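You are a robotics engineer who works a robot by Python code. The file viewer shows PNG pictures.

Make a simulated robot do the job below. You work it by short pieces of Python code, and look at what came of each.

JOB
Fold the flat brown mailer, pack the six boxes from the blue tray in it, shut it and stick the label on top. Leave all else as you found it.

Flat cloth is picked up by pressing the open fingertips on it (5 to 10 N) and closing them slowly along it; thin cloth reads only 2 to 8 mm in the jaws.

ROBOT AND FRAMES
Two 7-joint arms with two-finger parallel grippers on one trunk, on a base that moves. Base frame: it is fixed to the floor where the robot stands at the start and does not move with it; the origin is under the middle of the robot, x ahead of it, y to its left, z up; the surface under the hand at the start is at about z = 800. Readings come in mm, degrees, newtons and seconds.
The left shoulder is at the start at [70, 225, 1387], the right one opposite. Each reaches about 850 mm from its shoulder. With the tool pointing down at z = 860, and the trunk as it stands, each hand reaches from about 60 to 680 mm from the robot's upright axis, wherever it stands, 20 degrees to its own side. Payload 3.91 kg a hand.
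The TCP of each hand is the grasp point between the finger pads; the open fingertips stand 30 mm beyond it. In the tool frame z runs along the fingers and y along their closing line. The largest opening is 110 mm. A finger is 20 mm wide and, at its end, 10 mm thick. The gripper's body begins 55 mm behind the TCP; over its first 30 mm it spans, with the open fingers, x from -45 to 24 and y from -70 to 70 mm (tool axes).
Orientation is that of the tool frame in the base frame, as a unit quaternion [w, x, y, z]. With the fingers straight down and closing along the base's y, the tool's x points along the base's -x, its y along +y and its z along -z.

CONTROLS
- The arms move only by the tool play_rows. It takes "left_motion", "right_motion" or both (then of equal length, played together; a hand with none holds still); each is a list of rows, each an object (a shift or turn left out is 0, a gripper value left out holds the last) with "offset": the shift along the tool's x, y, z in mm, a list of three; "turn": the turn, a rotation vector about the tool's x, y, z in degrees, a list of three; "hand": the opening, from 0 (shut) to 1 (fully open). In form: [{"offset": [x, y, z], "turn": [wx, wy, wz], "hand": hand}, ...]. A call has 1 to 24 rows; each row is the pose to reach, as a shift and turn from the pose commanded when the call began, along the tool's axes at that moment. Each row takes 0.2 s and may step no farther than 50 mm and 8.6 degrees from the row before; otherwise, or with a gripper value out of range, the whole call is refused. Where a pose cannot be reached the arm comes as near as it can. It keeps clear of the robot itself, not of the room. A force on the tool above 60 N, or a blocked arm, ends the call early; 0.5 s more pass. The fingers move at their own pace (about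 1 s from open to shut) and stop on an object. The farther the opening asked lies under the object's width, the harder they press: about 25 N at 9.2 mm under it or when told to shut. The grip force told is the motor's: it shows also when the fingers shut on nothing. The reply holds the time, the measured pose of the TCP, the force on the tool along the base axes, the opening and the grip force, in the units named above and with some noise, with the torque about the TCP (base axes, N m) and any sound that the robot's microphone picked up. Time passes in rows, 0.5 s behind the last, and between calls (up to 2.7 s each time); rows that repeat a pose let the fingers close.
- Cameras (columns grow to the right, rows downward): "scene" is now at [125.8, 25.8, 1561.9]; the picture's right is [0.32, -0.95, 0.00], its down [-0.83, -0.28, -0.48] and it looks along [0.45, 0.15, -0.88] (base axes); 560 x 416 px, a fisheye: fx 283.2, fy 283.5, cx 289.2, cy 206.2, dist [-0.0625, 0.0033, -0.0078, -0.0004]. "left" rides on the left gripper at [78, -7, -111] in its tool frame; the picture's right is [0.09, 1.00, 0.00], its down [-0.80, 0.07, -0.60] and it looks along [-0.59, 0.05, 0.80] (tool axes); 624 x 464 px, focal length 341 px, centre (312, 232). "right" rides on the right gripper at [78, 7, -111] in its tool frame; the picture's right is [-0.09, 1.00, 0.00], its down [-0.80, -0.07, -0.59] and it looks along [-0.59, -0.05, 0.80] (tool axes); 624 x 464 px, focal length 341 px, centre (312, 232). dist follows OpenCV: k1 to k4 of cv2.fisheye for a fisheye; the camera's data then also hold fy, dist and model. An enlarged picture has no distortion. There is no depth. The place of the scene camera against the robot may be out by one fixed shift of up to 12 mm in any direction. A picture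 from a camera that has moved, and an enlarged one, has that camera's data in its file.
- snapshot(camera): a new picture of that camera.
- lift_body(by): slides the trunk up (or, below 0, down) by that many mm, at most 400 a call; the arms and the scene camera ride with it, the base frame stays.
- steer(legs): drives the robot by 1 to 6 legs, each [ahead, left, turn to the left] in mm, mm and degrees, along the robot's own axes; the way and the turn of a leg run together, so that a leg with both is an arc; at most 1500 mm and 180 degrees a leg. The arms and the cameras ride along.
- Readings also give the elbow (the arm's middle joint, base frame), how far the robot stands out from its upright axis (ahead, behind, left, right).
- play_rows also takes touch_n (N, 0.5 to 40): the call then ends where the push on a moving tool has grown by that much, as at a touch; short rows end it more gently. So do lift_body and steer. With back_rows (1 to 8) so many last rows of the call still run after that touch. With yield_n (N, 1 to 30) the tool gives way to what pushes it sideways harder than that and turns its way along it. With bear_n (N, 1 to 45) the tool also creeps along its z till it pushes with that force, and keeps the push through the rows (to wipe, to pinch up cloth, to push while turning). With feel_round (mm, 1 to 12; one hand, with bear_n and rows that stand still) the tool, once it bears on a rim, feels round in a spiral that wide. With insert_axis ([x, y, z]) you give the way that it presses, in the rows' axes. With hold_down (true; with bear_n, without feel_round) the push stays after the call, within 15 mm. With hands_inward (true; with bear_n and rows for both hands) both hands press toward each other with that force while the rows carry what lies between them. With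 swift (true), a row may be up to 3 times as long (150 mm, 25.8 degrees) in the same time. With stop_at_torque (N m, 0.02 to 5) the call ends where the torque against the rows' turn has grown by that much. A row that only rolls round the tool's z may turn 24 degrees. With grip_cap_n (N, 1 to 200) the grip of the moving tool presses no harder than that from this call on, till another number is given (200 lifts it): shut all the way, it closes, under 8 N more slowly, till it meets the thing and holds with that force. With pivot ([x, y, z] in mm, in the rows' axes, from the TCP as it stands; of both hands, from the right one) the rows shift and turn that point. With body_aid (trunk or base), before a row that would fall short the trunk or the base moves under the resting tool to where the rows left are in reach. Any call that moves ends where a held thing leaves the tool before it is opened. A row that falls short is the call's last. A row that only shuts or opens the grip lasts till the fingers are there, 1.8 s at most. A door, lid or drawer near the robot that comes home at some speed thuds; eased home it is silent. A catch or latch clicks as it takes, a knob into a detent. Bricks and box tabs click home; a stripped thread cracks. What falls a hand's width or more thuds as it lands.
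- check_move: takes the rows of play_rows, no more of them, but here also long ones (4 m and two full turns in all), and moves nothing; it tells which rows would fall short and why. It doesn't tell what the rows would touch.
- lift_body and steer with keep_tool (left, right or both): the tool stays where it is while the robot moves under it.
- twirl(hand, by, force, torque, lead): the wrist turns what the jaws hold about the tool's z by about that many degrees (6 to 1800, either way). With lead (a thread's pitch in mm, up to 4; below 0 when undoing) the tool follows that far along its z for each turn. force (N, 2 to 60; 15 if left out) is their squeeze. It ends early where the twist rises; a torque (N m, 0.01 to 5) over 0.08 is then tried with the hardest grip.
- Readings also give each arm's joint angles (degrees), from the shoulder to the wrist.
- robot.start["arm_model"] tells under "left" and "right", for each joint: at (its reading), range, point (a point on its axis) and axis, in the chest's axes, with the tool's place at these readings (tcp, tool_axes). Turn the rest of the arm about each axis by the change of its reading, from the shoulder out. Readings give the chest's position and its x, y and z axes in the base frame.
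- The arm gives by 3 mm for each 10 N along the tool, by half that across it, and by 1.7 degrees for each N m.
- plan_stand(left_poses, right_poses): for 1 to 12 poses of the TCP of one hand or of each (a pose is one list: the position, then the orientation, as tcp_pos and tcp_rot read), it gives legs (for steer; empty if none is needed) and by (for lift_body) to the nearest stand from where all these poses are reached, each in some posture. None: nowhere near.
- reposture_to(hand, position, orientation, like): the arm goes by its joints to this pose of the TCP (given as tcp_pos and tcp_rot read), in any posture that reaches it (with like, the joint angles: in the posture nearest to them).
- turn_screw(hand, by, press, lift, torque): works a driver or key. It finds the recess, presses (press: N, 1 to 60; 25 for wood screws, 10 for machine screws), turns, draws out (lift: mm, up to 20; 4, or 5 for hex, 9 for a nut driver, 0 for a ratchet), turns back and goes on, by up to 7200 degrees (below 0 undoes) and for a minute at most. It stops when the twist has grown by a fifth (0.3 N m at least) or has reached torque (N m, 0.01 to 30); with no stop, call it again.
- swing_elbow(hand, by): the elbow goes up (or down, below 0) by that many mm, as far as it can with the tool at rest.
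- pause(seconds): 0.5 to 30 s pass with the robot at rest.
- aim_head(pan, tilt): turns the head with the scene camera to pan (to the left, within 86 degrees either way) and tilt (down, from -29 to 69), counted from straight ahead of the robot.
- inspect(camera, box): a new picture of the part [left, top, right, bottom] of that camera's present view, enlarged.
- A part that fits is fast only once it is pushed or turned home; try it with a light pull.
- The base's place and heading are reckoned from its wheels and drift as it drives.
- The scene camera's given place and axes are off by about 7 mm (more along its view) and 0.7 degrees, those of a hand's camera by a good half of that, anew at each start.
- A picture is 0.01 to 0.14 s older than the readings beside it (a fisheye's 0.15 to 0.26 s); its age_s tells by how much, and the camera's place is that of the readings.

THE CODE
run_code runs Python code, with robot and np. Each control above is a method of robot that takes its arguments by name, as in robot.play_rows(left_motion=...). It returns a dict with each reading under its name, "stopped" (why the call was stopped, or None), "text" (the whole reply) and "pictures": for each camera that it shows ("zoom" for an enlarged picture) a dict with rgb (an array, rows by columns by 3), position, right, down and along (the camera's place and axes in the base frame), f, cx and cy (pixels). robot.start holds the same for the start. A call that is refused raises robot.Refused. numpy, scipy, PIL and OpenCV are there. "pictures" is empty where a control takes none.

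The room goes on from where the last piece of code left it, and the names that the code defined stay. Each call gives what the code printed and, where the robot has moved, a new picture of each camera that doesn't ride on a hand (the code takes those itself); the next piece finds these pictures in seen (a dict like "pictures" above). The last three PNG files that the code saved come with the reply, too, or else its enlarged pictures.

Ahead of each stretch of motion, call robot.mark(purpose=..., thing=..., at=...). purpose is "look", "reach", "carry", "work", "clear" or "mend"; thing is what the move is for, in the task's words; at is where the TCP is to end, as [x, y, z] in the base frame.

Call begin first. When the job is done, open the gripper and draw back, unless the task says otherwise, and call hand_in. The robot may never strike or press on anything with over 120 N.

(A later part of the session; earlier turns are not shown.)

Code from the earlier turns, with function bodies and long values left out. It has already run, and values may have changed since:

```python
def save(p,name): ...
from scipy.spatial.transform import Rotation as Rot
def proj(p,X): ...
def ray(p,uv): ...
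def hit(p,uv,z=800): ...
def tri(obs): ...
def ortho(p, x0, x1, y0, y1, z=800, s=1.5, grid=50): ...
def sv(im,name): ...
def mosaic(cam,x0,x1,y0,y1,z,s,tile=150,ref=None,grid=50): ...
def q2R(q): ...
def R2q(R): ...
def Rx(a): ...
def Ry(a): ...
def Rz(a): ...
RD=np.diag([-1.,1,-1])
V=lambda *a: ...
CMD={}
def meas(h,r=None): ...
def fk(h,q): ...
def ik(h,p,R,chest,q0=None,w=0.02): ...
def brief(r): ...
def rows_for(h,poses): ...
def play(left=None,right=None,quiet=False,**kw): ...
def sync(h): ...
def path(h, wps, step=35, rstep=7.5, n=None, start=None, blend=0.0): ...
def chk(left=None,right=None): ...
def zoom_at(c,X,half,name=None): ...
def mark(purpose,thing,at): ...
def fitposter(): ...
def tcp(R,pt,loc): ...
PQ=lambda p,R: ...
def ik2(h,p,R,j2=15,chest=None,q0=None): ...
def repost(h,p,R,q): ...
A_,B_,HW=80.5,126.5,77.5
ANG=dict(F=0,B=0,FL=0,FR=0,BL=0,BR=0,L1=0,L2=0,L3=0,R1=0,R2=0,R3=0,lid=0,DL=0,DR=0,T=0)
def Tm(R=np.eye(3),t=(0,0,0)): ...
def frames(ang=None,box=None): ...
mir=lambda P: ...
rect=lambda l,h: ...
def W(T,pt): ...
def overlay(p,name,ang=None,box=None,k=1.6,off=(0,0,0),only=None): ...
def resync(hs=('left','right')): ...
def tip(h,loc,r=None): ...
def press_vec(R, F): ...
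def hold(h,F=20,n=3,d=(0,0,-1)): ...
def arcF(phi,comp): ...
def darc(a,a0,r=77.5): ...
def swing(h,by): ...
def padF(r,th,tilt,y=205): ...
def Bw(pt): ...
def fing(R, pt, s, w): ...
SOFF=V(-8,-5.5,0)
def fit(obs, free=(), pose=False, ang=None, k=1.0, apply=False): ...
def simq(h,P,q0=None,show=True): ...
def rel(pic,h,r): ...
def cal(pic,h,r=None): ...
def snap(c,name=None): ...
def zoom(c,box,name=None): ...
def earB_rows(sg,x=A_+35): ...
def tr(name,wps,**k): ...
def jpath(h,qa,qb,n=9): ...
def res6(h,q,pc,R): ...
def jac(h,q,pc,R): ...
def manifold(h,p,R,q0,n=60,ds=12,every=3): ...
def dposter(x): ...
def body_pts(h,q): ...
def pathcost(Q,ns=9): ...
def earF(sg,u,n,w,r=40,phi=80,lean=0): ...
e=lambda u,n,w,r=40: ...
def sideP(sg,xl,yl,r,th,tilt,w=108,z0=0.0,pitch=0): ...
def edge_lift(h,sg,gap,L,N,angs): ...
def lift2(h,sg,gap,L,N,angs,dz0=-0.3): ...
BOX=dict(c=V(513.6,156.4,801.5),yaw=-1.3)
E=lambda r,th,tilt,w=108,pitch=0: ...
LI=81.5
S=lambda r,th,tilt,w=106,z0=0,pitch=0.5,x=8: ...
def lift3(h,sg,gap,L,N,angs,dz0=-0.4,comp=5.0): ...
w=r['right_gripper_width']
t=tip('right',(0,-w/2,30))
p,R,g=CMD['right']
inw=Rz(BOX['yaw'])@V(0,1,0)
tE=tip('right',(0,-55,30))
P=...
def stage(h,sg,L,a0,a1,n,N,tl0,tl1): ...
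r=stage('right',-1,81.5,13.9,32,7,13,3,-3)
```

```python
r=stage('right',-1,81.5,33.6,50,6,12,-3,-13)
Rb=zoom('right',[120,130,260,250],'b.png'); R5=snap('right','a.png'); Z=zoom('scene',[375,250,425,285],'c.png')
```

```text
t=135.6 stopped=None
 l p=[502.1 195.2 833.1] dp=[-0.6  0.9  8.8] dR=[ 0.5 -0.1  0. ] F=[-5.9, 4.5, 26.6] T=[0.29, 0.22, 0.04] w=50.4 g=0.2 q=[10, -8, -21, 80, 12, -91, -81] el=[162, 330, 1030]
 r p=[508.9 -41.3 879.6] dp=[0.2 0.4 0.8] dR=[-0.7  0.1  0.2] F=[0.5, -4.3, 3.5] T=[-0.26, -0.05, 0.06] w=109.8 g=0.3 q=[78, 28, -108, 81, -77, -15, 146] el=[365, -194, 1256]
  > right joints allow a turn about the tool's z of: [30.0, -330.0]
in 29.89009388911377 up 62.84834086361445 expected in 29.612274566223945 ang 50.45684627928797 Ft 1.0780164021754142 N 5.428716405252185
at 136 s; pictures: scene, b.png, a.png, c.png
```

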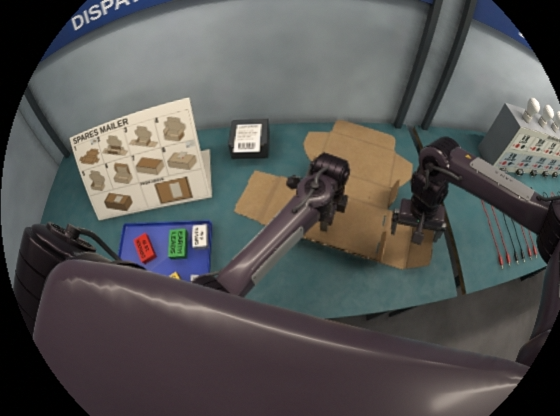

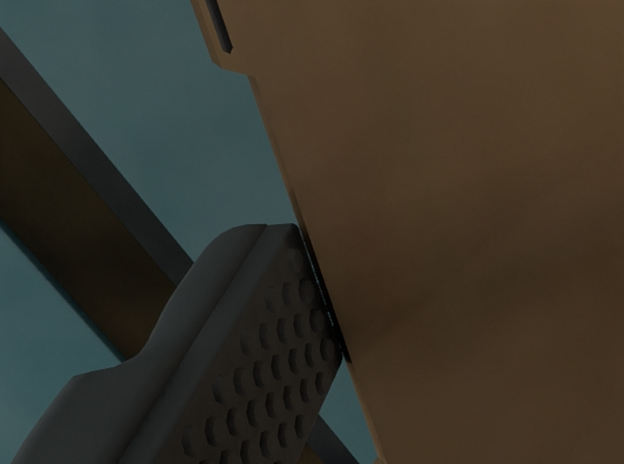

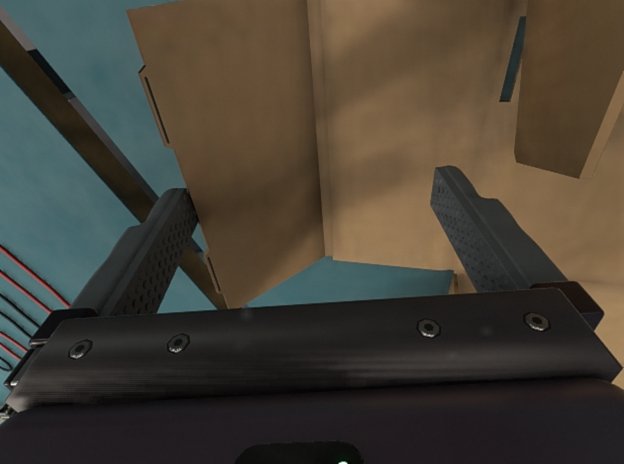

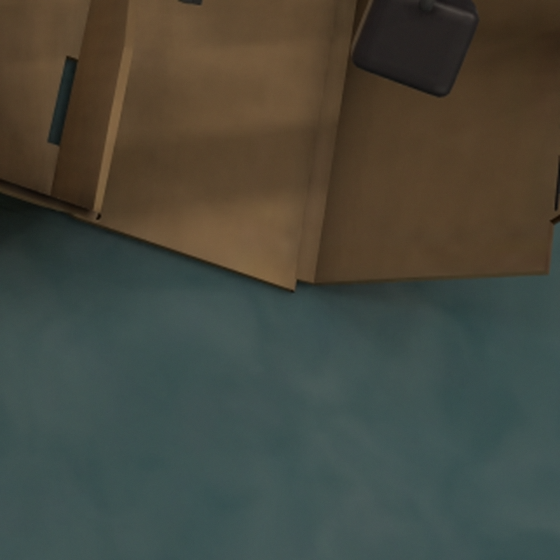

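```python
BOX=dict(c=V(513.0,156.0,801.5),yaw=-1.3); BOXR=dict(BOX)
p,Rm=meas('right'); CMD['right'][0]=p+V(0,3,-1.5); CMD['right'][2]=1.0
E=lambda r,th,tilt,w=110,pitch=2: sideP(-1,6,210.5,r,th,tilt,w,pitch=pitch)
pre=[E(85,44,-8),E(87,30,0),E(86,16,8),E(83,6,14)]
c=chk(right=pre)
mark('work','right inner wall of the mailer',E(60,130,18,30)[0])
r=play(right=pre); print('pad',tip('right',(0,-55,30)))
R5=snap('right','a.png'); Z=zoom('scene',[375,250,425,285],'c.png')
```

```text
every row is in reach
t=136.8 stopped=None
 l p=[502.1 195.2 833.1] dp=[-0.6  0.9  8.8] dR=[ 0.5 -0.1  0. ] F=[-6.6, 4.7, 26.8] T=[0.31, 0.23, -0.01] w=50.4 g=0.3 q=[10, -8, -21, 80, 12, -91, -81] el=[162, 330, 1030]
 r p=[513.  -92.7 852.4] dp=[ 0.7 -1.7 -0.5] dR=[ 0.  -0.1  0.6] F=[-0.5, -1.0, 0.3] T=[-0.01, -0.03, -0.02] w=109.8 g=0.1 q=[71, 51, -103, 84, -52, 2, 123] el=[288, -289, 1247]
  > right joints allow a turn about the tool's z of: [50.0, -310.0]
pad [ 513.6 -138.8  810. ]
at 137 s; pictures: scene, a.png, c.png
```

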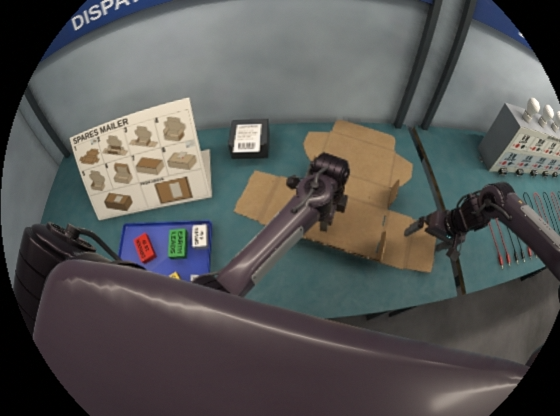

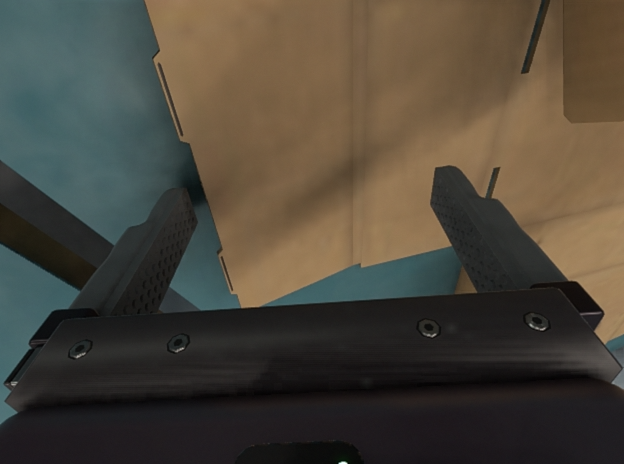

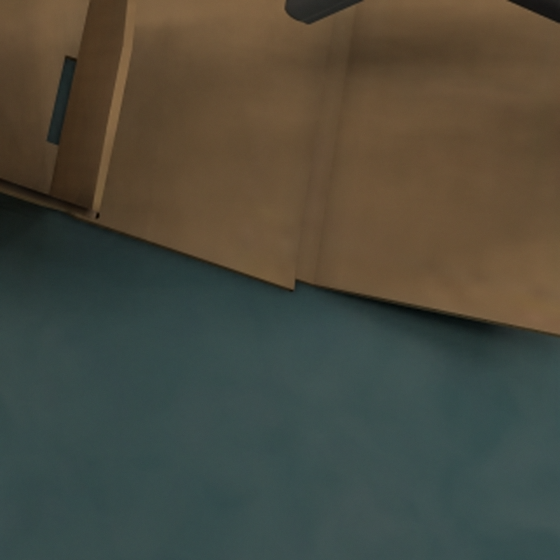

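```python
resync(('right',))
push=[E(*a) for a in[(76,7,17),(72,12,19),(71,22,21),(69,34,22),(66,47,22,100),(63,62,22,85),(61,78,22,68),(60,94,20,52),(60,109,19,40),(60,121,18,30),(60,128,18,28)]]
c=chk(right=push)
r=play(right=push); print('pad',tip('right',(0,-r['right_gripper_width']/2,30)))
R5=snap('right','a.png'); Z=zoom('scene',[365,240,425,285],'c.png')
```

```text
every row is in reach
t=139.7 stopped=None
 l p=[502.1 195.2 833.1] dp=[-0.6  0.9  8.8] dR=[ 0.5 -0.1  0. ] F=[-6.4, 4.7, 27.3] T=[0.37, 0.29, 0.01] w=50.4 g=0.0 q=[10, -8, -21, 81, 12, -91, -81] el=[162, 331, 1028]
 r p=[513.3 -13.4 881.9] dp=[-0.8  0.2 -0.1] dR=[-0.   0.2  0.5] F=[-0.1, -2.1, 0.9] T=[-0.07, -0.01, 0.02] w=33.8 g=1.3 q=[73, 46, -100, 89, -54, 1, 132] el=[308, -269, 1244]
  > right joints allow a turn about the tool's z of: [50.0, -320.0]
pad [514.2 -20.2 848.2]
at 140 s; pictures: scene, a.png, c.png
```

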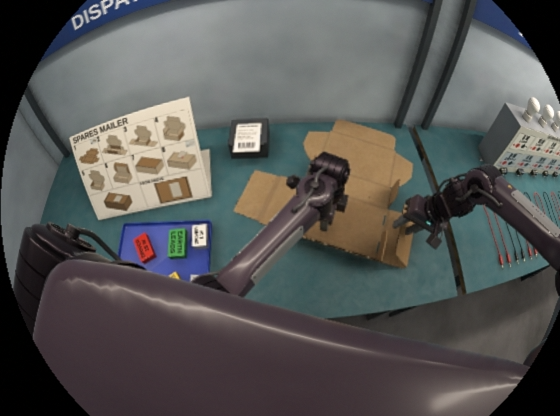

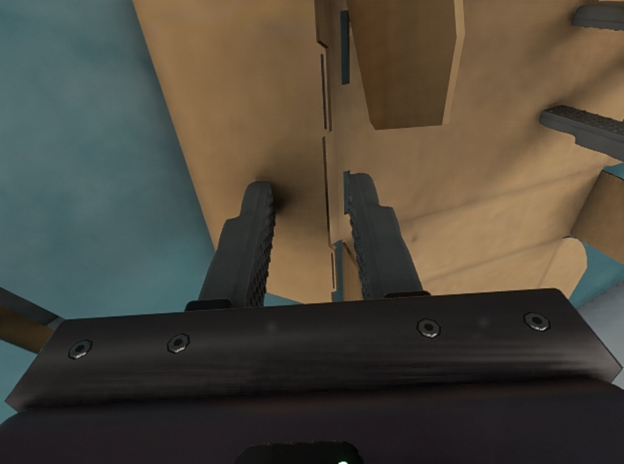

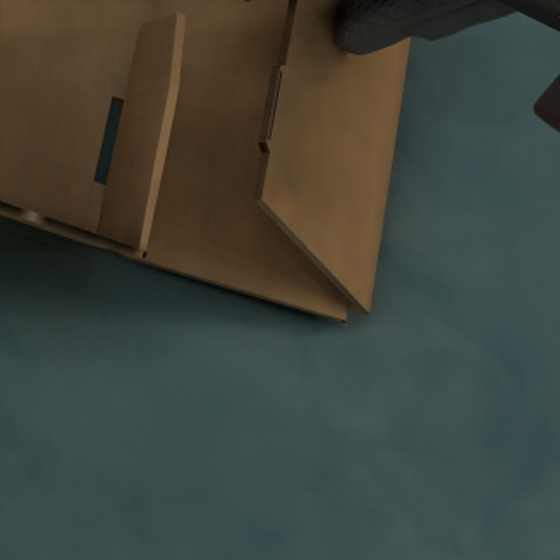

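```python
def wallgrip(sg,h1,tilt,w,depth=55,x=6):
    a=np.radians(h1); h3=V(x,sg*(B_+83.8*np.cos(a)-1.0*np.sin(a)),83.8*np.sin(a)+1.0*np.cos(a))
    R=Rz(BOX['yaw'])@Rx(-sg*tilt)@RD
    return (Bw(h3)-R[:,2]*depth,R,w/110)
resync(('right',)); CMD['right'][2]=28/110
P=[E(54,112,13,28),E(42,100,6,26,1),wallgrip(-1,0,0,22),wallgrip(-1,0,0,8),wallgrip(-1,0,0,0),wallgrip(-1,0,0,0),wallgrip(-1,0,0,0)]
P2=[wallgrip(-1,a,-a*0.25,0) for a in(3,9,16,24,32,40,46,48)]
c=chk(right=P+P2)
mark('reach','right inner wall of the mailer',P[-1][0])
r=play(right=P)
R5=snap('right','a.png')
if 1<r['right_gripper_width']<6 or r['right_grip_force']>10:
    mark('work','right side wall of the mailer',P2[-1][0])
    r=play(right=P2)
    R5=snap('right','b.png'); Z=zoom('scene',[350,210,440,290],'c.png')
```

```text
every row is in reach
t=142.0 stopped=None
 l p=[502.1 195.1 833.1] dp=[-0.6  0.8  8.8] dR=[0.5 0.  0. ] F=[-6.5, 5.1, 29.8] T=[0.38, 0.29, 0.03] w=50.4 g=0.0 q=[10, -8, -21, 80, 12, -91, -81] el=[166, 329, 1032]
 r p=[513.2 -55.4 857.8] dp=[-1.  -1.   0.3] dR=[-0.2  0.1 -0.1] F=[1.5, -3.9, 1.7] T=[-0.15, 0.01, -0.1] w=2.5 g=24.6 q=[75, 38, -106, 82, -64, -8, 135] el=[335, -235, 1249]
  > left_mean force: [-7.35, 5.44, 29.46]
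  > right_mean force: [0.68, -3.02, 0.12]
  > right joints allow a turn about the tool's z of: [40.0, -320.0]
t=144.0 stopped=None
 l p=[502.1 195.1 833.1] dp=[-0.6  0.8  8.8] dR=[0.4 0.  0. ] F=[-7.3, 3.9, 26.5] T=[0.28, 0.3, 0.06] w=50.4 g=0.1 q=[10, -8, -21, 81, 12, -91, -81] el=[165, 332, 1026]
 r p=[515.4 -14.5 918.3] dp=[ 0.3 -0.   0.1] dR=[-0.2  0.3 -0. ] F=[-0.4, -2.6, 0.7] T=[-0.19, 0.1, -0.21] w=2.5 g=24.7 q=[87, 25, -112, 84, -78, -6, 152] el=[376, -182, 1293]
  > right joints allow a turn about the tool's z of: [20.0, -340.0]
at 144 s; pictures: scene, a.png, b.png, c.png
```

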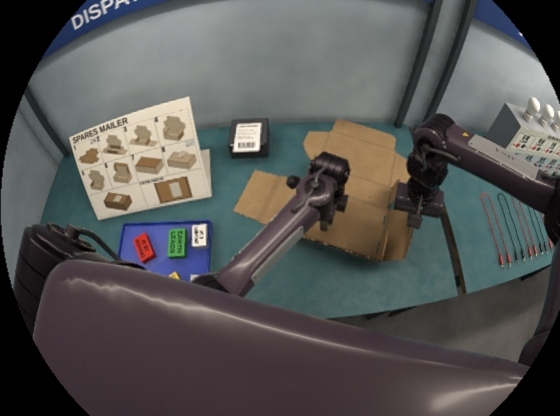

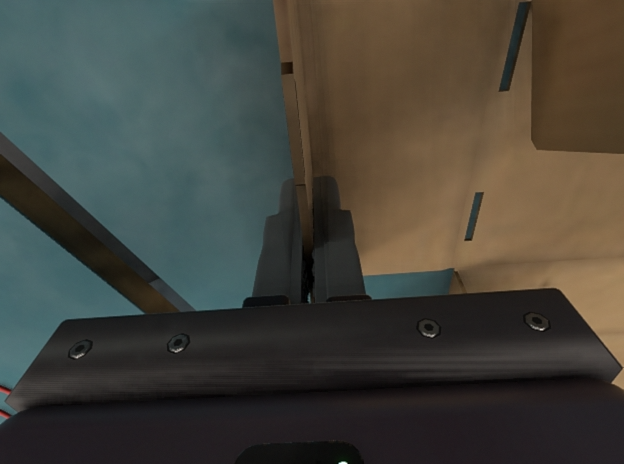

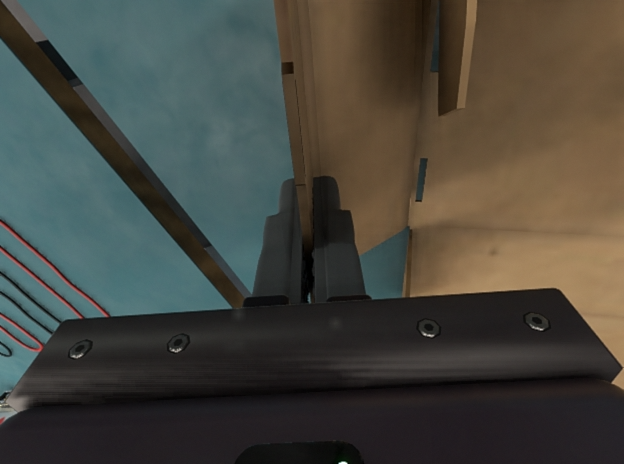

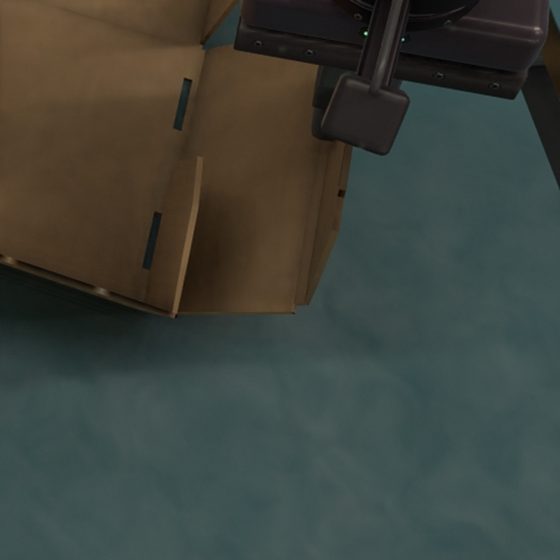

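```python
def eargrip(phi,pitch,w,up=0,sg=-1,r=48,u=56):
    a=np.radians(phi); piv=Bw((A_+r*np.cos(a)-u*np.sin(a),sg*124.2,r*np.sin(a)+u*np.cos(a)))
    R=Rz(BOX['yaw'])@Ry(-pitch)@RD
    return (piv-R[:,2]*(9+up),R,w/110)
resync(('right',)); p,R,g=CMD['right']; CMD['right'][2]=0
P=[(p,R,0.2),(p+V(0,-8,3),R,0.33),(p+V(0,-16,18),Rx(5)@R,0.36)]
P+=path('right',[(p+V(30,-8,34),Rx(10)@Ry(-4)@R,0.33),eargrip(0,5,30,up=68),eargrip(0,2,24,up=22),eargrip(0,1,20)],start=P[-1],step=28,blend=0.6)
PW=[eargrip(a,min(a+1,24),0) for a in(3,8,14,20,27,35,44,54,64,74,83,89)]
c=chk(right=P); q=simq('right',P[-4:]); simq('right',PW,q)
```

```text
every row is in reach
1 [623.  24. 935.] [  87.   16. -111.   60.  -67.    4.  137.] 0.0 [ 385. -137. 1292.]
2 [634.  29. 918.] [  85.   12. -112.   51.  -66.    7.  134.] 0.0 [ 388. -114. 1280.]
3 [637.  29. 892.] [  81.    7. -114.   42.  -65.   11.  131.] 0.0 [ 388.  -91. 1263.]
4 [638.  29. 866.] [  78.    2. -118.   32.  -63.   16.  128.] 0.0 [ 384.  -65. 1243.]
1 [635.  29. 869.] [  79.    8. -116.   43.  -61.    9.  132.] 0.0 [ 385.  -93. 1252.]
2 [629.  29. 873.] [  81.   14. -114.   55.  -57.    1.  137.] 0.0 [ 383. -125. 1260.]
3 [621.  29. 876.] [  82.   19. -114.   66.  -53.   -8.  141.] 0.0 [ 378. -151. 1265.]
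4 [613.  29. 879.] [  82.   23. -115.   75.  -49.  -17.  143.] 0.0 [ 372. -171. 1268.]
5 [604.  30. 881.] [  83.   25. -116.   80.  -47.  -22.  145.] 0.0 [ 368. -181. 1270.]
6 [594.  30. 883.] [  83.   26. -116.   83.  -47.  -23.  146.] 0.0 [ 367. -186. 1272.]
7 [583.  30. 883.] [  83.   27. -116.   85.  -47.  -25.  147.] 0.0 [ 365. -191. 1272.]
8 [570.  30. 881.] [  83.   28. -117.   88.  -48.  -26.  148.] 0.0 [ 362. -196. 1272.]
9 [558.  31. 877.] [  82.   29. -117.   90.  -47.  -28.  149.] 0.0 [ 360. -200. 1270.]
10 [546.  31. 871.] [  82.   29. -118.   92.  -47.  -29.  150.] 0.0 [ 359. -202. 1267.]
11 [537.  31. 864.] [  81.   29. -118.   93.  -46.  -31.  150.] 0.0 [ 358. -203. 1263.]
12 [532.  31. 859.] [  80.   29. -119.   93.  -45.  -31.  150.] 0.0 [ 357. -203. 1260.]
at 144 s; pictures: scene
```

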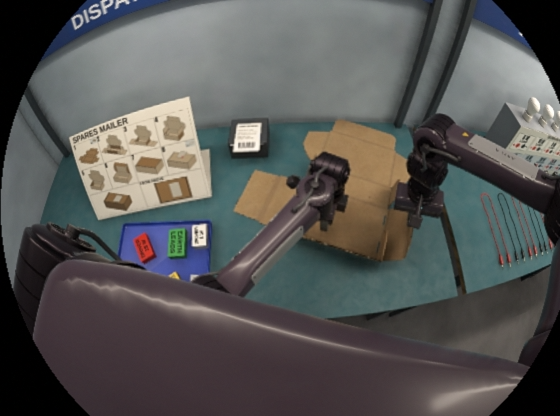

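```python
P=[(p,R,0.2),(p+V(0,-8,3),R,0.33),(p+V(0,-16,18),Rx(5)@R,0.36)]
P+=path('right',[(p+V(30,-8,34),Rx(10)@Ry(-4)@R,0.33),eargrip(0,4,30,up=58)],start=P[-1],step=28,blend=0.6)
mark('reach','back right ear of the mailer',eargrip(0,1,20)[0])
r=play(right=P)
R5=snap('right'); overlay(R5,'a.png',ang=dict(R1=18,R2=3,R3=60)); Z=zoom('scene',[300,150,440,290]); overlay(Z,'c.png',ang=dict(R1=18,R2=3,R3=60),off=SOFF)
```

```text
t=148.3 stopped=None
 l p=[503.4 195.8 833.3] dp=[0.7 1.5 9. ] dR=[0.4 0.  0. ] F=[-6.9, 4.4, 28.3] T=[0.31, 0.29, 0.03] w=50.4 g=0.1 q=[10, -8, -20, 81, 7, -91, -77] el=[162, 330, 1032]
 r p=[632.8  29.4 923.1] dp=[-1.2  0.4 -1.2] dR=[-0.1 -0.2  0.2] F=[-0.4, 0.0, -0.5] T=[0.0, 0.01, -0.01] w=30.3 g=0.1 q=[84, 14, -110, 54, -67, 5, 134] el=[390, -122, 1281]
  > right joints allow a turn about the tool's z of: [50.0, -330.0]
at 148 s; pictures: scene, a.png, c.png
```

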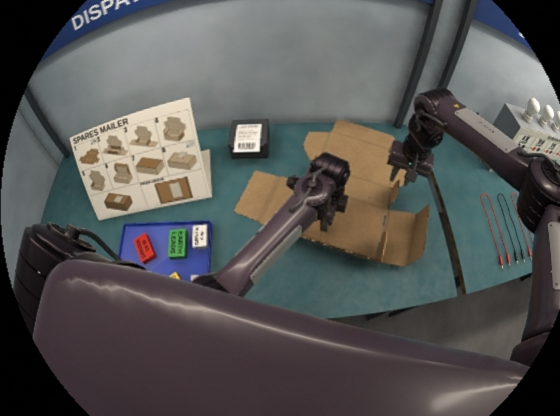

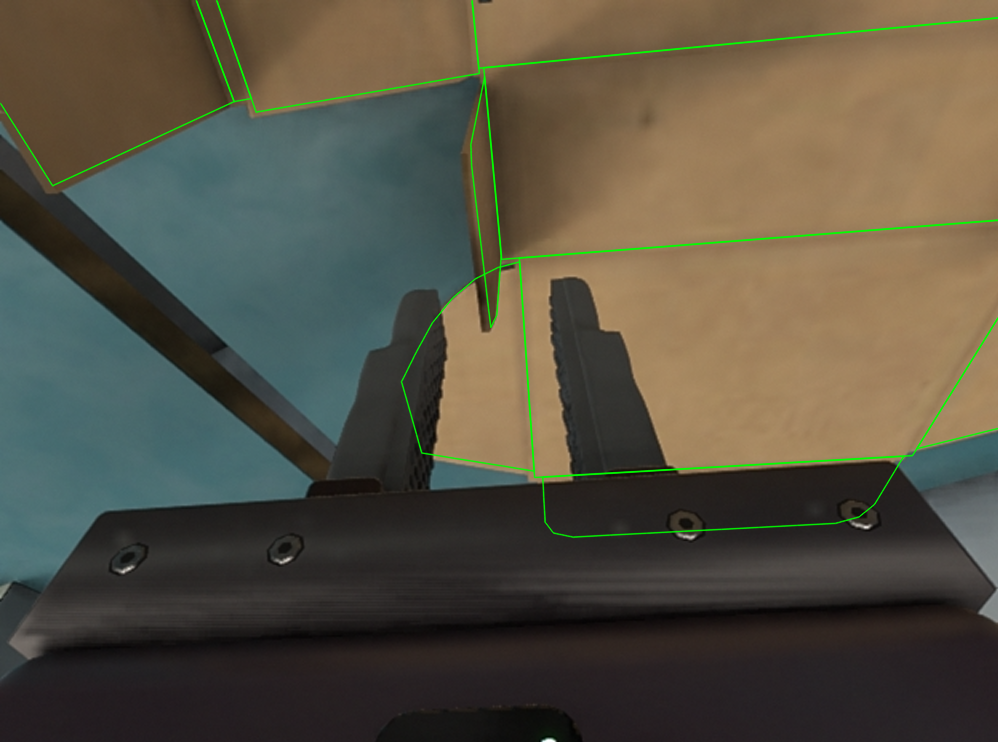

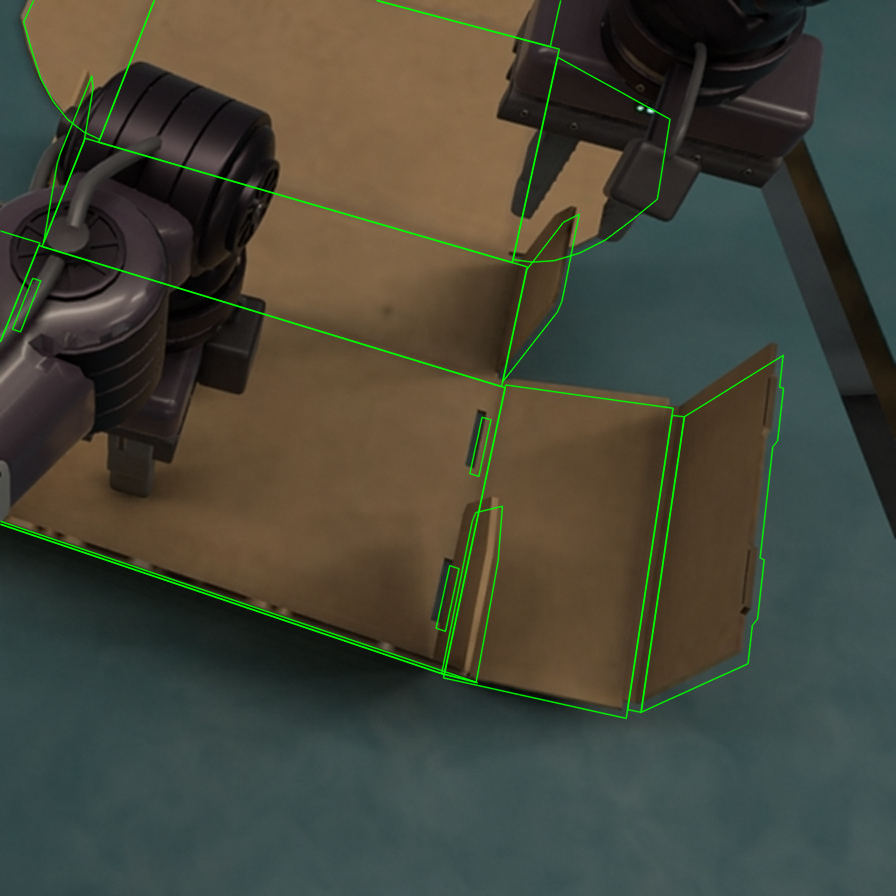

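```python
ANG.update(R1=18.5,R2=3,R3=61)
BOX=dict(c=V(514.2,155.5,801.5),yaw=-1.3); BOXR=dict(BOX)
resync(('right',)); CMD['right'][2]=30/110
r=play(right=[eargrip(0,3,28,up=36),eargrip(0,2,20,up=14),eargrip(0,1,10),eargrip(0,1,7)],quiet=True)
p,R,g=CMD['right']
r=play(right=[(p,R,0.0)],grip_cap_n=12)
if r['right_gripper_width']>3.5: r=play(right=[(p,R,0.0)],grip_cap_n=12)
R5=snap('right','a.png')
```

```text
t=151.7 stopped=None
 l p=[503.4 195.8 833.3] dp=[0.7 1.5 9. ] dR=[0.4 0.  0. ] F=[-7.5, 3.7, 28.6] T=[0.3, 0.28, 0.01] w=50.4 g=0.4 q=[10, -8, -20, 80, 7, -90, -77] el=[162, 332, 1030]
 r p=[640.3  29.4 867.9] dp=[0.6 1.  1.4] dR=[0.  0.1 0.2] F=[-1.7, 0.0, 2.4] T=[-0.05, 0.05, -0.03] w=2.5 g=12.5 q=[77, 3, -116, 33, -64, 14, 127] el=[386, -65, 1243]
  > left_mean force: [-6.67, 2.73, 28.47]
  > right_mean force: [-1.17, -0.02, 1.32]
  > right joints allow a turn about the tool's z of: [70.0, -320.0]
at 152 s; pictures: scene, a.png
```

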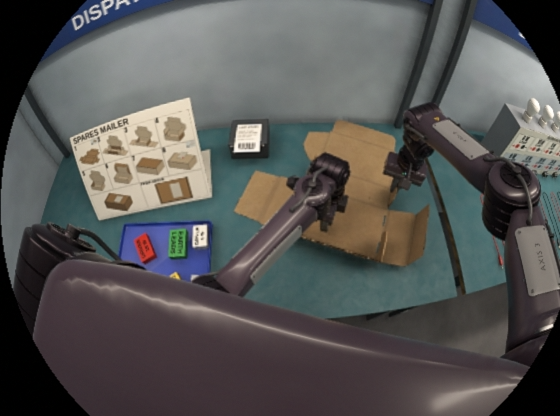

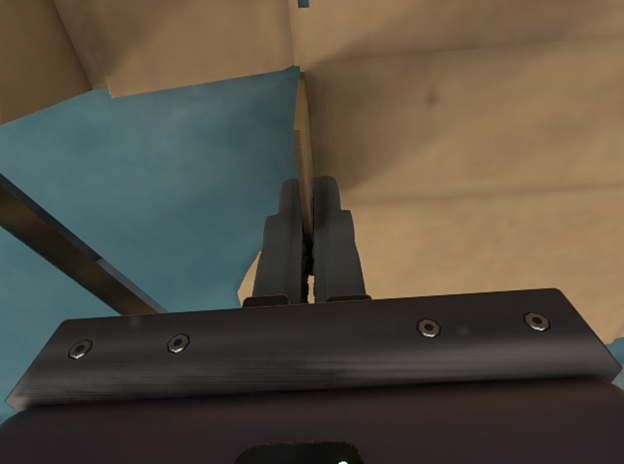

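```python
PW=[eargrip(a,min(a+1,24),0) for a in(2,5,9,14,19,24,30,37,44)]
mark('work','back wall of the mailer',eargrip(89,24,0)[0])
r=play(right=PW)
R5=snap('right','a.png'); Z=zoom('scene',[270,110,440,290]); overlay(Z,'c.png',ang=dict(B=43,BR=90),off=SOFF)
```

```text
t=154.0 stopped=None
 l p=[503.2 195.4 833.3] dp=[0.5 1.1 9. ] dR=[0.4 0.  0. ] F=[-8.7, 1.8, 28.7] T=[0.28, 0.22, -0.01] w=49.7 g=0.0 q=[9, -8, -20, 81, 7, -91, -77] el=[161, 331, 1028]
 r p=[586.9  29.6 886.1] dp=[ 3.1 -0.1  2.8] dR=[ 0.6 -0.7  0.3] F=[7.3, 1.4, -1.7] T=[0.07, -0.26, -0.03] w=2.7 g=12.5 q=[82, 29, -114, 87, -48, -26, 145] el=[362, -201, 1270]
  > right joints allow a turn about the tool's z of: [190.0, -340.0]
at 154 s; pictures: scene, a.png, c.png
```

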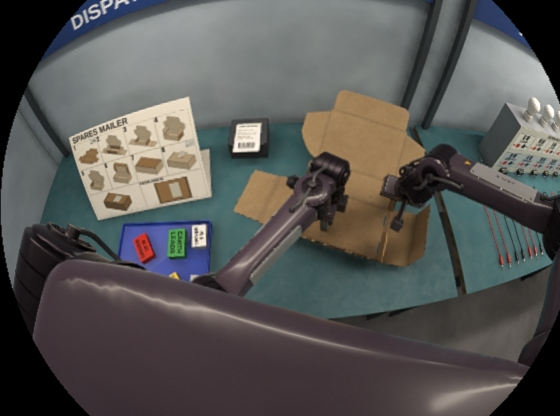

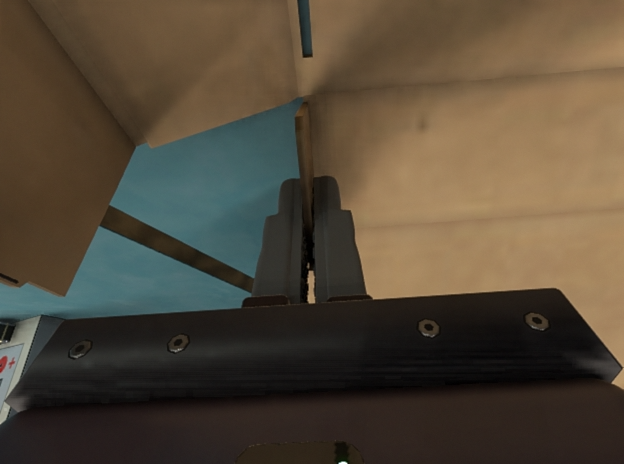

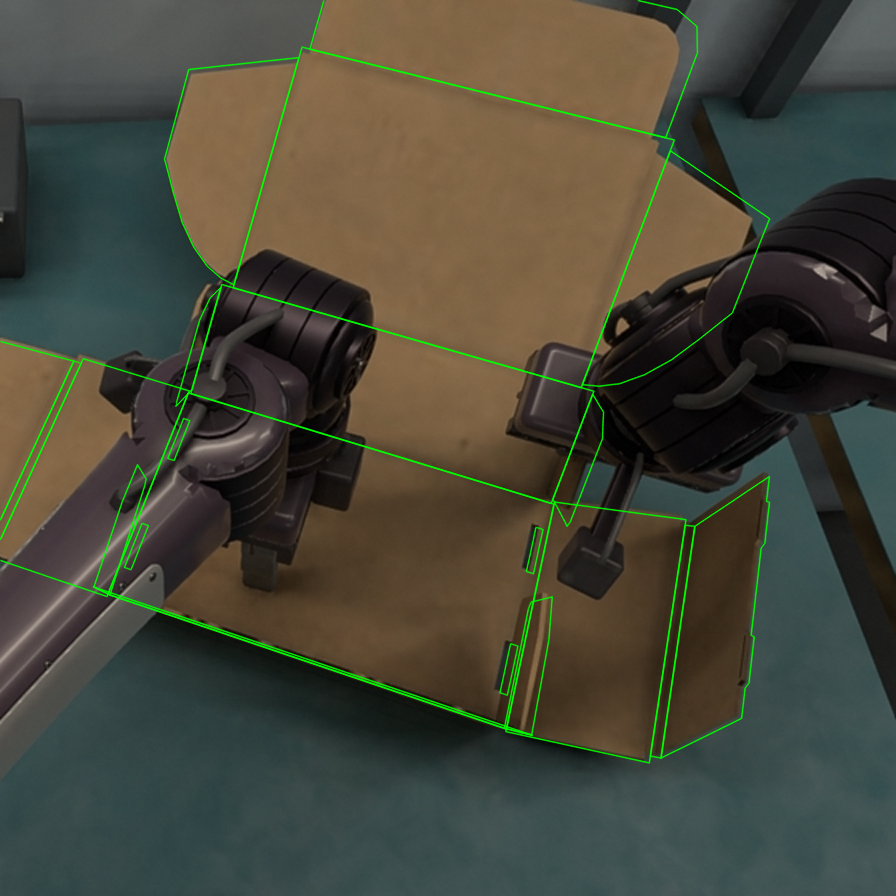

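```python
PW=[eargrip(a,24,0) for a in(51,59,67,75,82,87,90)]
r=play(right=PW)
R5=snap('right'); overlay(R5,'a.png',ang=dict(B=86,BR=90)); Z=zoom('scene',[270,110,440,290]); overlay(Z,'c.png',ang=dict(B=86,BR=90),off=SOFF)
```

```text
t=155.7 stopped=None
 l p=[503.2 195.4 833.3] dp=[0.5 1.1 9. ] dR=[ 0.3 -0.   0. ] F=[-6.0, 3.1, 26.7] T=[0.29, 0.28, -0.05] w=49.7 g=0.0 q=[10, -8, -20, 80, 7, -91, -77] el=[164, 332, 1028]
 r p=[534.4  31.4 862.9] dp=[2.2 0.5 5.2] dR=[ 0.1 -1.  -0.1] F=[2.4, -1.4, 6.8] T=[-0.08, -0.23, -0.08] w=2.7 g=13.2 q=[78, 31, -116, 94, -46, -34, 148] el=[352, -209, 1255]
  > right joints allow a turn about the tool's z of: [190.0, -340.0]
at 156 s; pictures: scene, a.png, c.png
```

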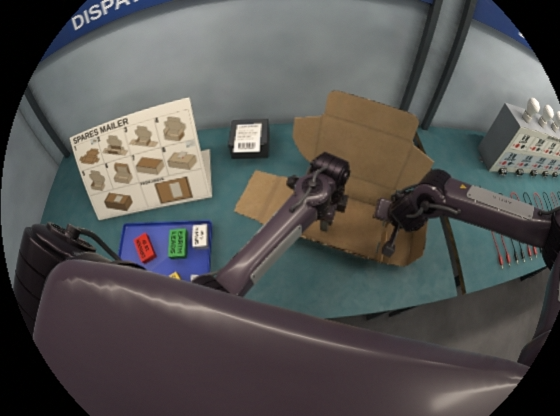

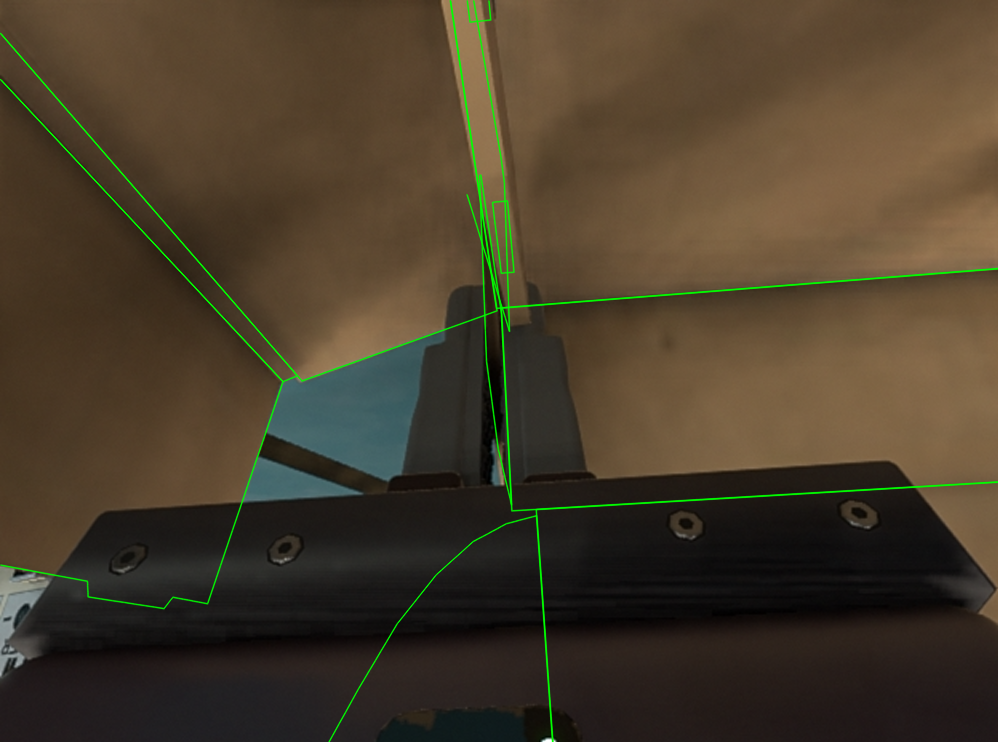

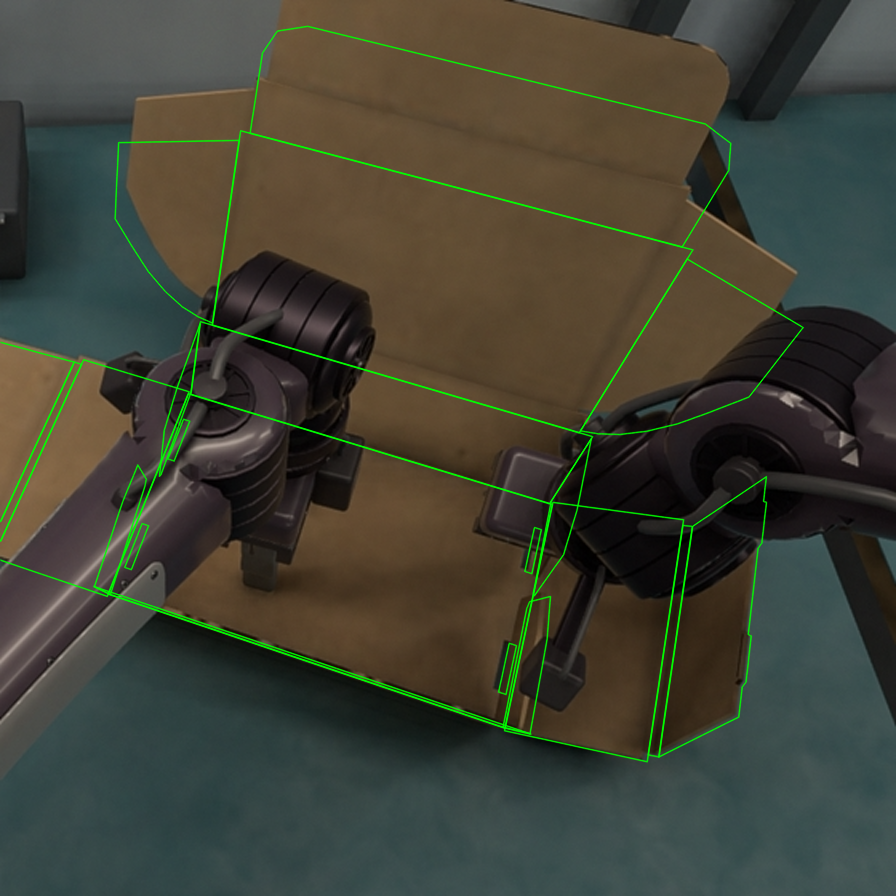

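```python
a,b=fit([(Z,'lid',(157.5,116.7,1.5),(258,76)),(Z,'lid',(157.5,-116.7,1.5),(691,186)),(Z,'DL',(67.5,-127.5,1.5),(136,99)),(Z,'DR',(67.5,127.5,1.5),(796,272)),(Z,'B',(HW,-60,1.5),(480,388))][:4],free=('B',),ang=dict(B=78),k=1.6)
ANG.update(B=a['B'],BR=90)
CMD['left'][0]=meas('left')[0]+V(1,-1,-11); CMD['left'][2]=0.45
BOXL=dict(c=V(515.5,156.5,801.5),yaw=-1.3)
def corner(phi,psi=90):
    a=np.radians(phi); s=52*np.sin(np.radians(psi)); return s*np.sin(a)-71.8*np.cos(a), s*np.cos(a)+71.8*np.sin(a), -52*np.cos(np.radians(psi))
def earpress(pf,pb,psi=90,dz=0,lean=2,sg=1):
    xf,zf,dy=corner(pf,psi); xb,zb,_=corner(pb,psi); xf=-A_+xf; xb=A_-xb
    R=Rz(BOXL['yaw'])@Rx(-sg*lean)@Rz(-90*sg)@RD
    pt=W(frames(None,BOXL)['base'],((xf+xb)/2,sg*(124-dy),max(zf,zb)+dz))
    return (tcp(R,pt,(0,0,30)),R,(xb-xf-10)/110)
p,R,g=CMD['left']; ab=earpress(69,ANG['B'],dz=16)
P=path('left',[(p+V(0,8,60),None,0.55),(p+V(2,35,108),None,0.75),ab],step=28,blend=0.6)
c=chk(left=P); simq('left',P[-2:]+[earpress(89,89,105)])
```

```text
{'B': np.float64(73.1)} [514.2 155.5 801.5] yaw -1.30 res mm [4.2 2.  3.2 2.  4.6 0.3 3.3 0.2]
every row is in reach
1 [511. 258. 932.] [  12.   -5.  -14.   95.    5. -107.  -82.] 0.0 [ 172.  347. 1030.]
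2 [515. 282. 933.] [  12.   -3.  -12.   95.    4. -108.  -83.] 0.0 [ 174.  356. 1030.]
3 [518. 268. 904.] [  12.   -4.  -13.   91.    5. -103.  -82.] 0.0 [ 172.  352. 1030.]
at 156 s; pictures: scene
```

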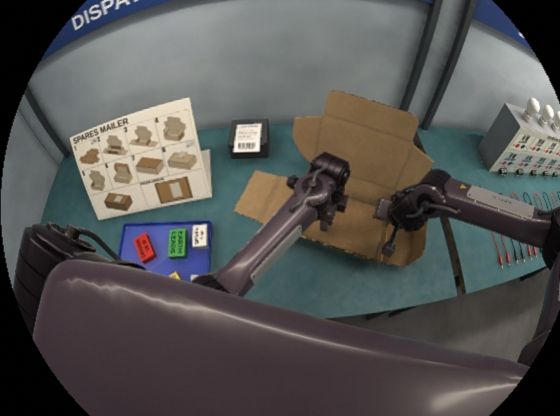

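```python
ab=earpress(69,76,dz=16)
P=path('left',[(p+V(0,8,60),None,0.55),(p+V(2,35,108),None,0.75),ab],step=28,blend=0.6)
mark('reach','left ears of the mailer',ab[0])
r=play(left=P)
BOX=dict(BOXL); L5=snap('left'); overlay(L5,'a.png',ang=dict(B=76)); save(L5,'b.png'); Z=zoom('scene',[270,110,440,290]); overlay(Z,'c.png',ang=dict(B=76),off=SOFF)
```

```text
t=157.6 stopped=None
 l p=[510.5 285.7 930.7] dp=[-2.7  4.1 -2.4] dR=[-0.   0.1  0.2] F=[0.4, -0.2, -0.3] T=[-0.05, 0.05, -0.02] w=95.3 g=0.1 q=[10, -3, -12, 98, 3, -108, -82] el=[167, 357, 1027]
 r p=[532.5  31.9 862.5] dp=[0.3 1.  4.8] dR=[-0.1 -0.4  0.1] F=[-0.5, -1.2, 8.0] T=[-0.06, -0.12, -0.05] w=2.4 g=12.1 q=[78, 32, -116, 95, -46, -34, 148] el=[352, -209, 1255]
  > left joints allow a turn about the tool's z of: [60.0, -50.0]
at 158 s; pictures: scene, a.png, b.png, c.png
```

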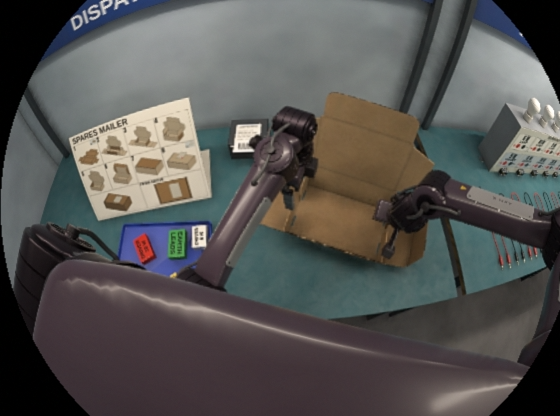

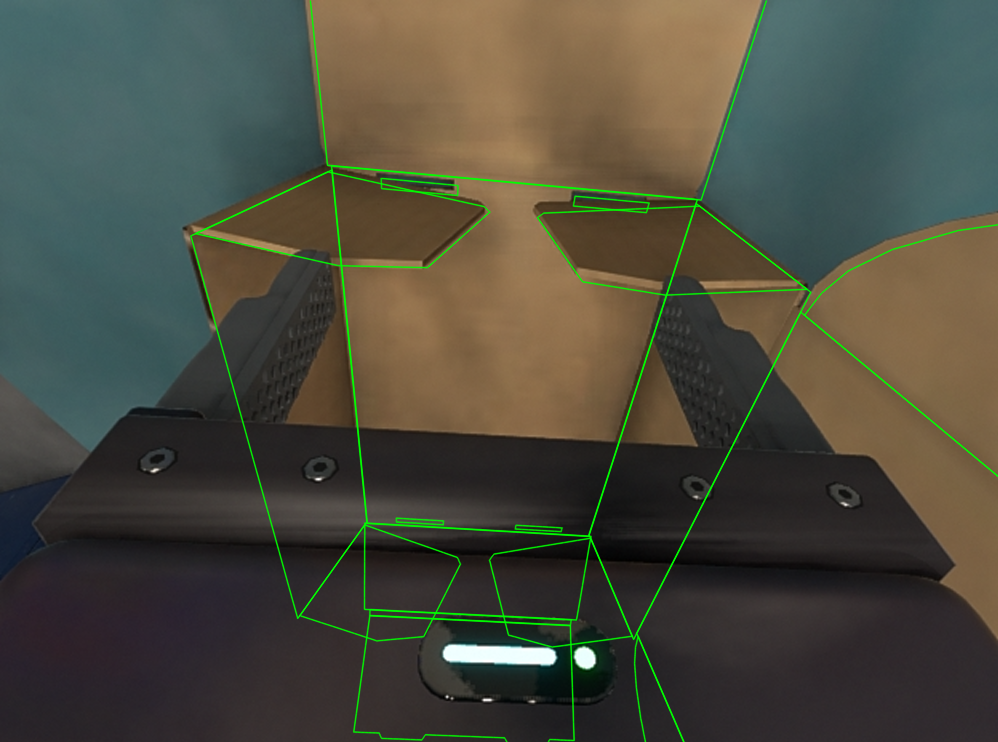

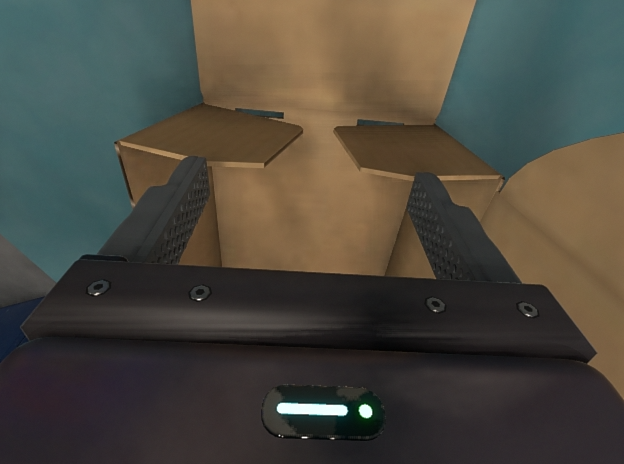

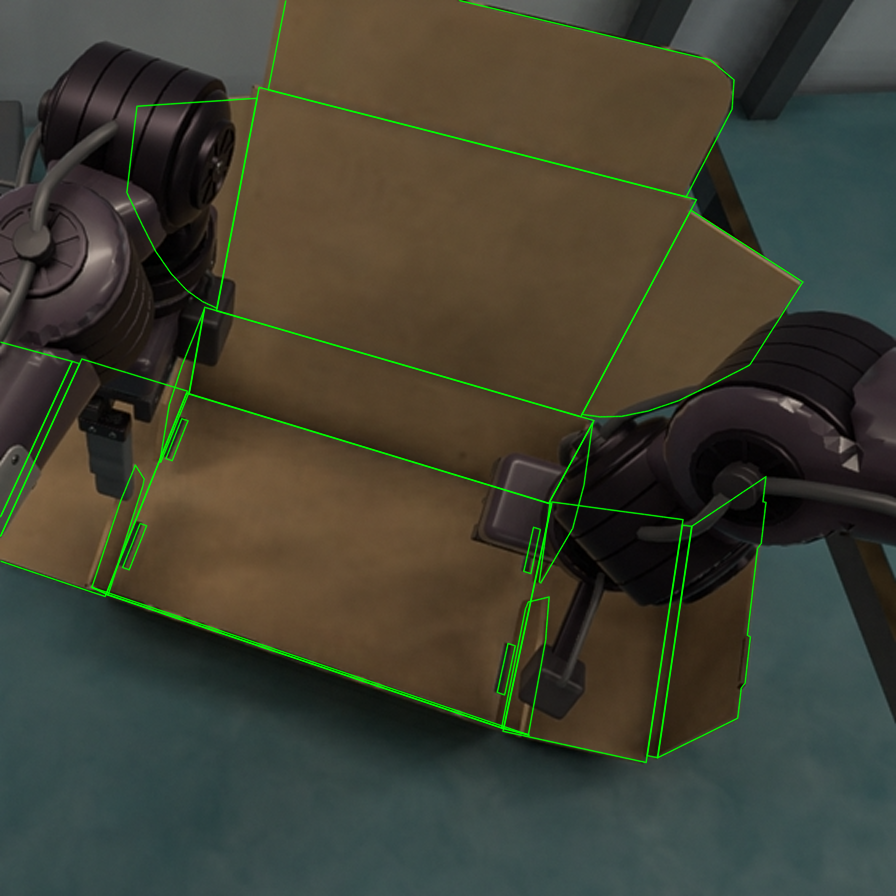

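```python
a,b=fit([(L5,'FL',(76.5,59.5,0),(264,165)),(L5,'FL',(76.5,7,0),(301,131)),(L5,'F',(HW,-124.7,0),(118,143)),(L5,'BL',(76.5,-59.5,0),(362,171)),(L5,'BL',(76.5,-7,0),(335,129)),(L5,'B',(HW,124.7,0),(502,178)),(L5,'base',(-26,123,1.5),(283,112)),(L5,'base',(-59.5,123,1.5),(236,108)),(L5,'base',(26,123,1.5),(357,120)),(L5,'base',(59.5,123,1.5),(404,123))],free=('F','B','FL','BL'),pose=True,ang=dict(B=76))
f=frames(a,b); print(W(f['FL'],(52,71.8,0)),W(f['BL'],(52,-71.8,0)))
print('fingers',tip('left',(0,-52.6,30)),tip('left',(0,52.6,30)))
```

```text
{'F': np.float64(69.6), 'B': np.float64(76.4), 'FL': np.float64(90.4), 'BL': np.float64(91.1)} [513.9 158.8 801.5] yaw -1.31 res mm [ 0.6  0.3  1.7 -0.1 -1.5 -0.1 -0.8 -1.  -1.2  0.6  1.5  0.2  0.3  0.5
 -0.9  0.2  0.3 -0.3  0.1  0.7]
[459.9 284.4 886.9] [563.6 281.3 883.5]
fingers [457.9 285.7 900.8] [563.  283.6 900.7]
at 158 s; pictures: none, as the robot has not moved
```

```python
BOXL=dict(c=V(513.9,158.8,801.5),yaw=-1.31); BOX=dict(BOXL); ANG.update(a)
resync(('left',)); CMD['left'][2]=95/110
P=[earpress(69.6,76.4,dz=5),earpress(70,76.4,dz=-0.5),earpress(73,76.4,dz=-2),earpress(76,76.4,dz=-2.5),earpress(77,77,dz=-3)]
mark('work','left ears of the mailer',P[-1][0])
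r=play(left=P)
L5=snap('left','a.png')
```

```text
t=158.7 stopped=None
 l p=[516.  281.1 913.8] dp=[-0.8 -2.7  3.7] dR=[0.1 0.4 0. ] F=[-3.3, 0.0, 7.0] T=[0.04, 0.07, -0.03] w=81.2 g=0.0 q=[11, -4, -12, 94, 2, -106, -81] el=[171, 359, 1027]
 r p=[532.5  31.8 862.6] dp=[0.3 0.9 4.9] dR=[-0.1 -0.4  0.1] F=[1.4, -1.6, 7.3] T=[-0.06, 0.01, -0.08] w=2.4 g=11.8 q=[78, 32, -116, 94, -46, -34, 148] el=[352, -209, 1255]
  > left joints allow a turn about the tool's z of: [70.0, -50.0]
at 159 s; pictures: scene, a.png
```

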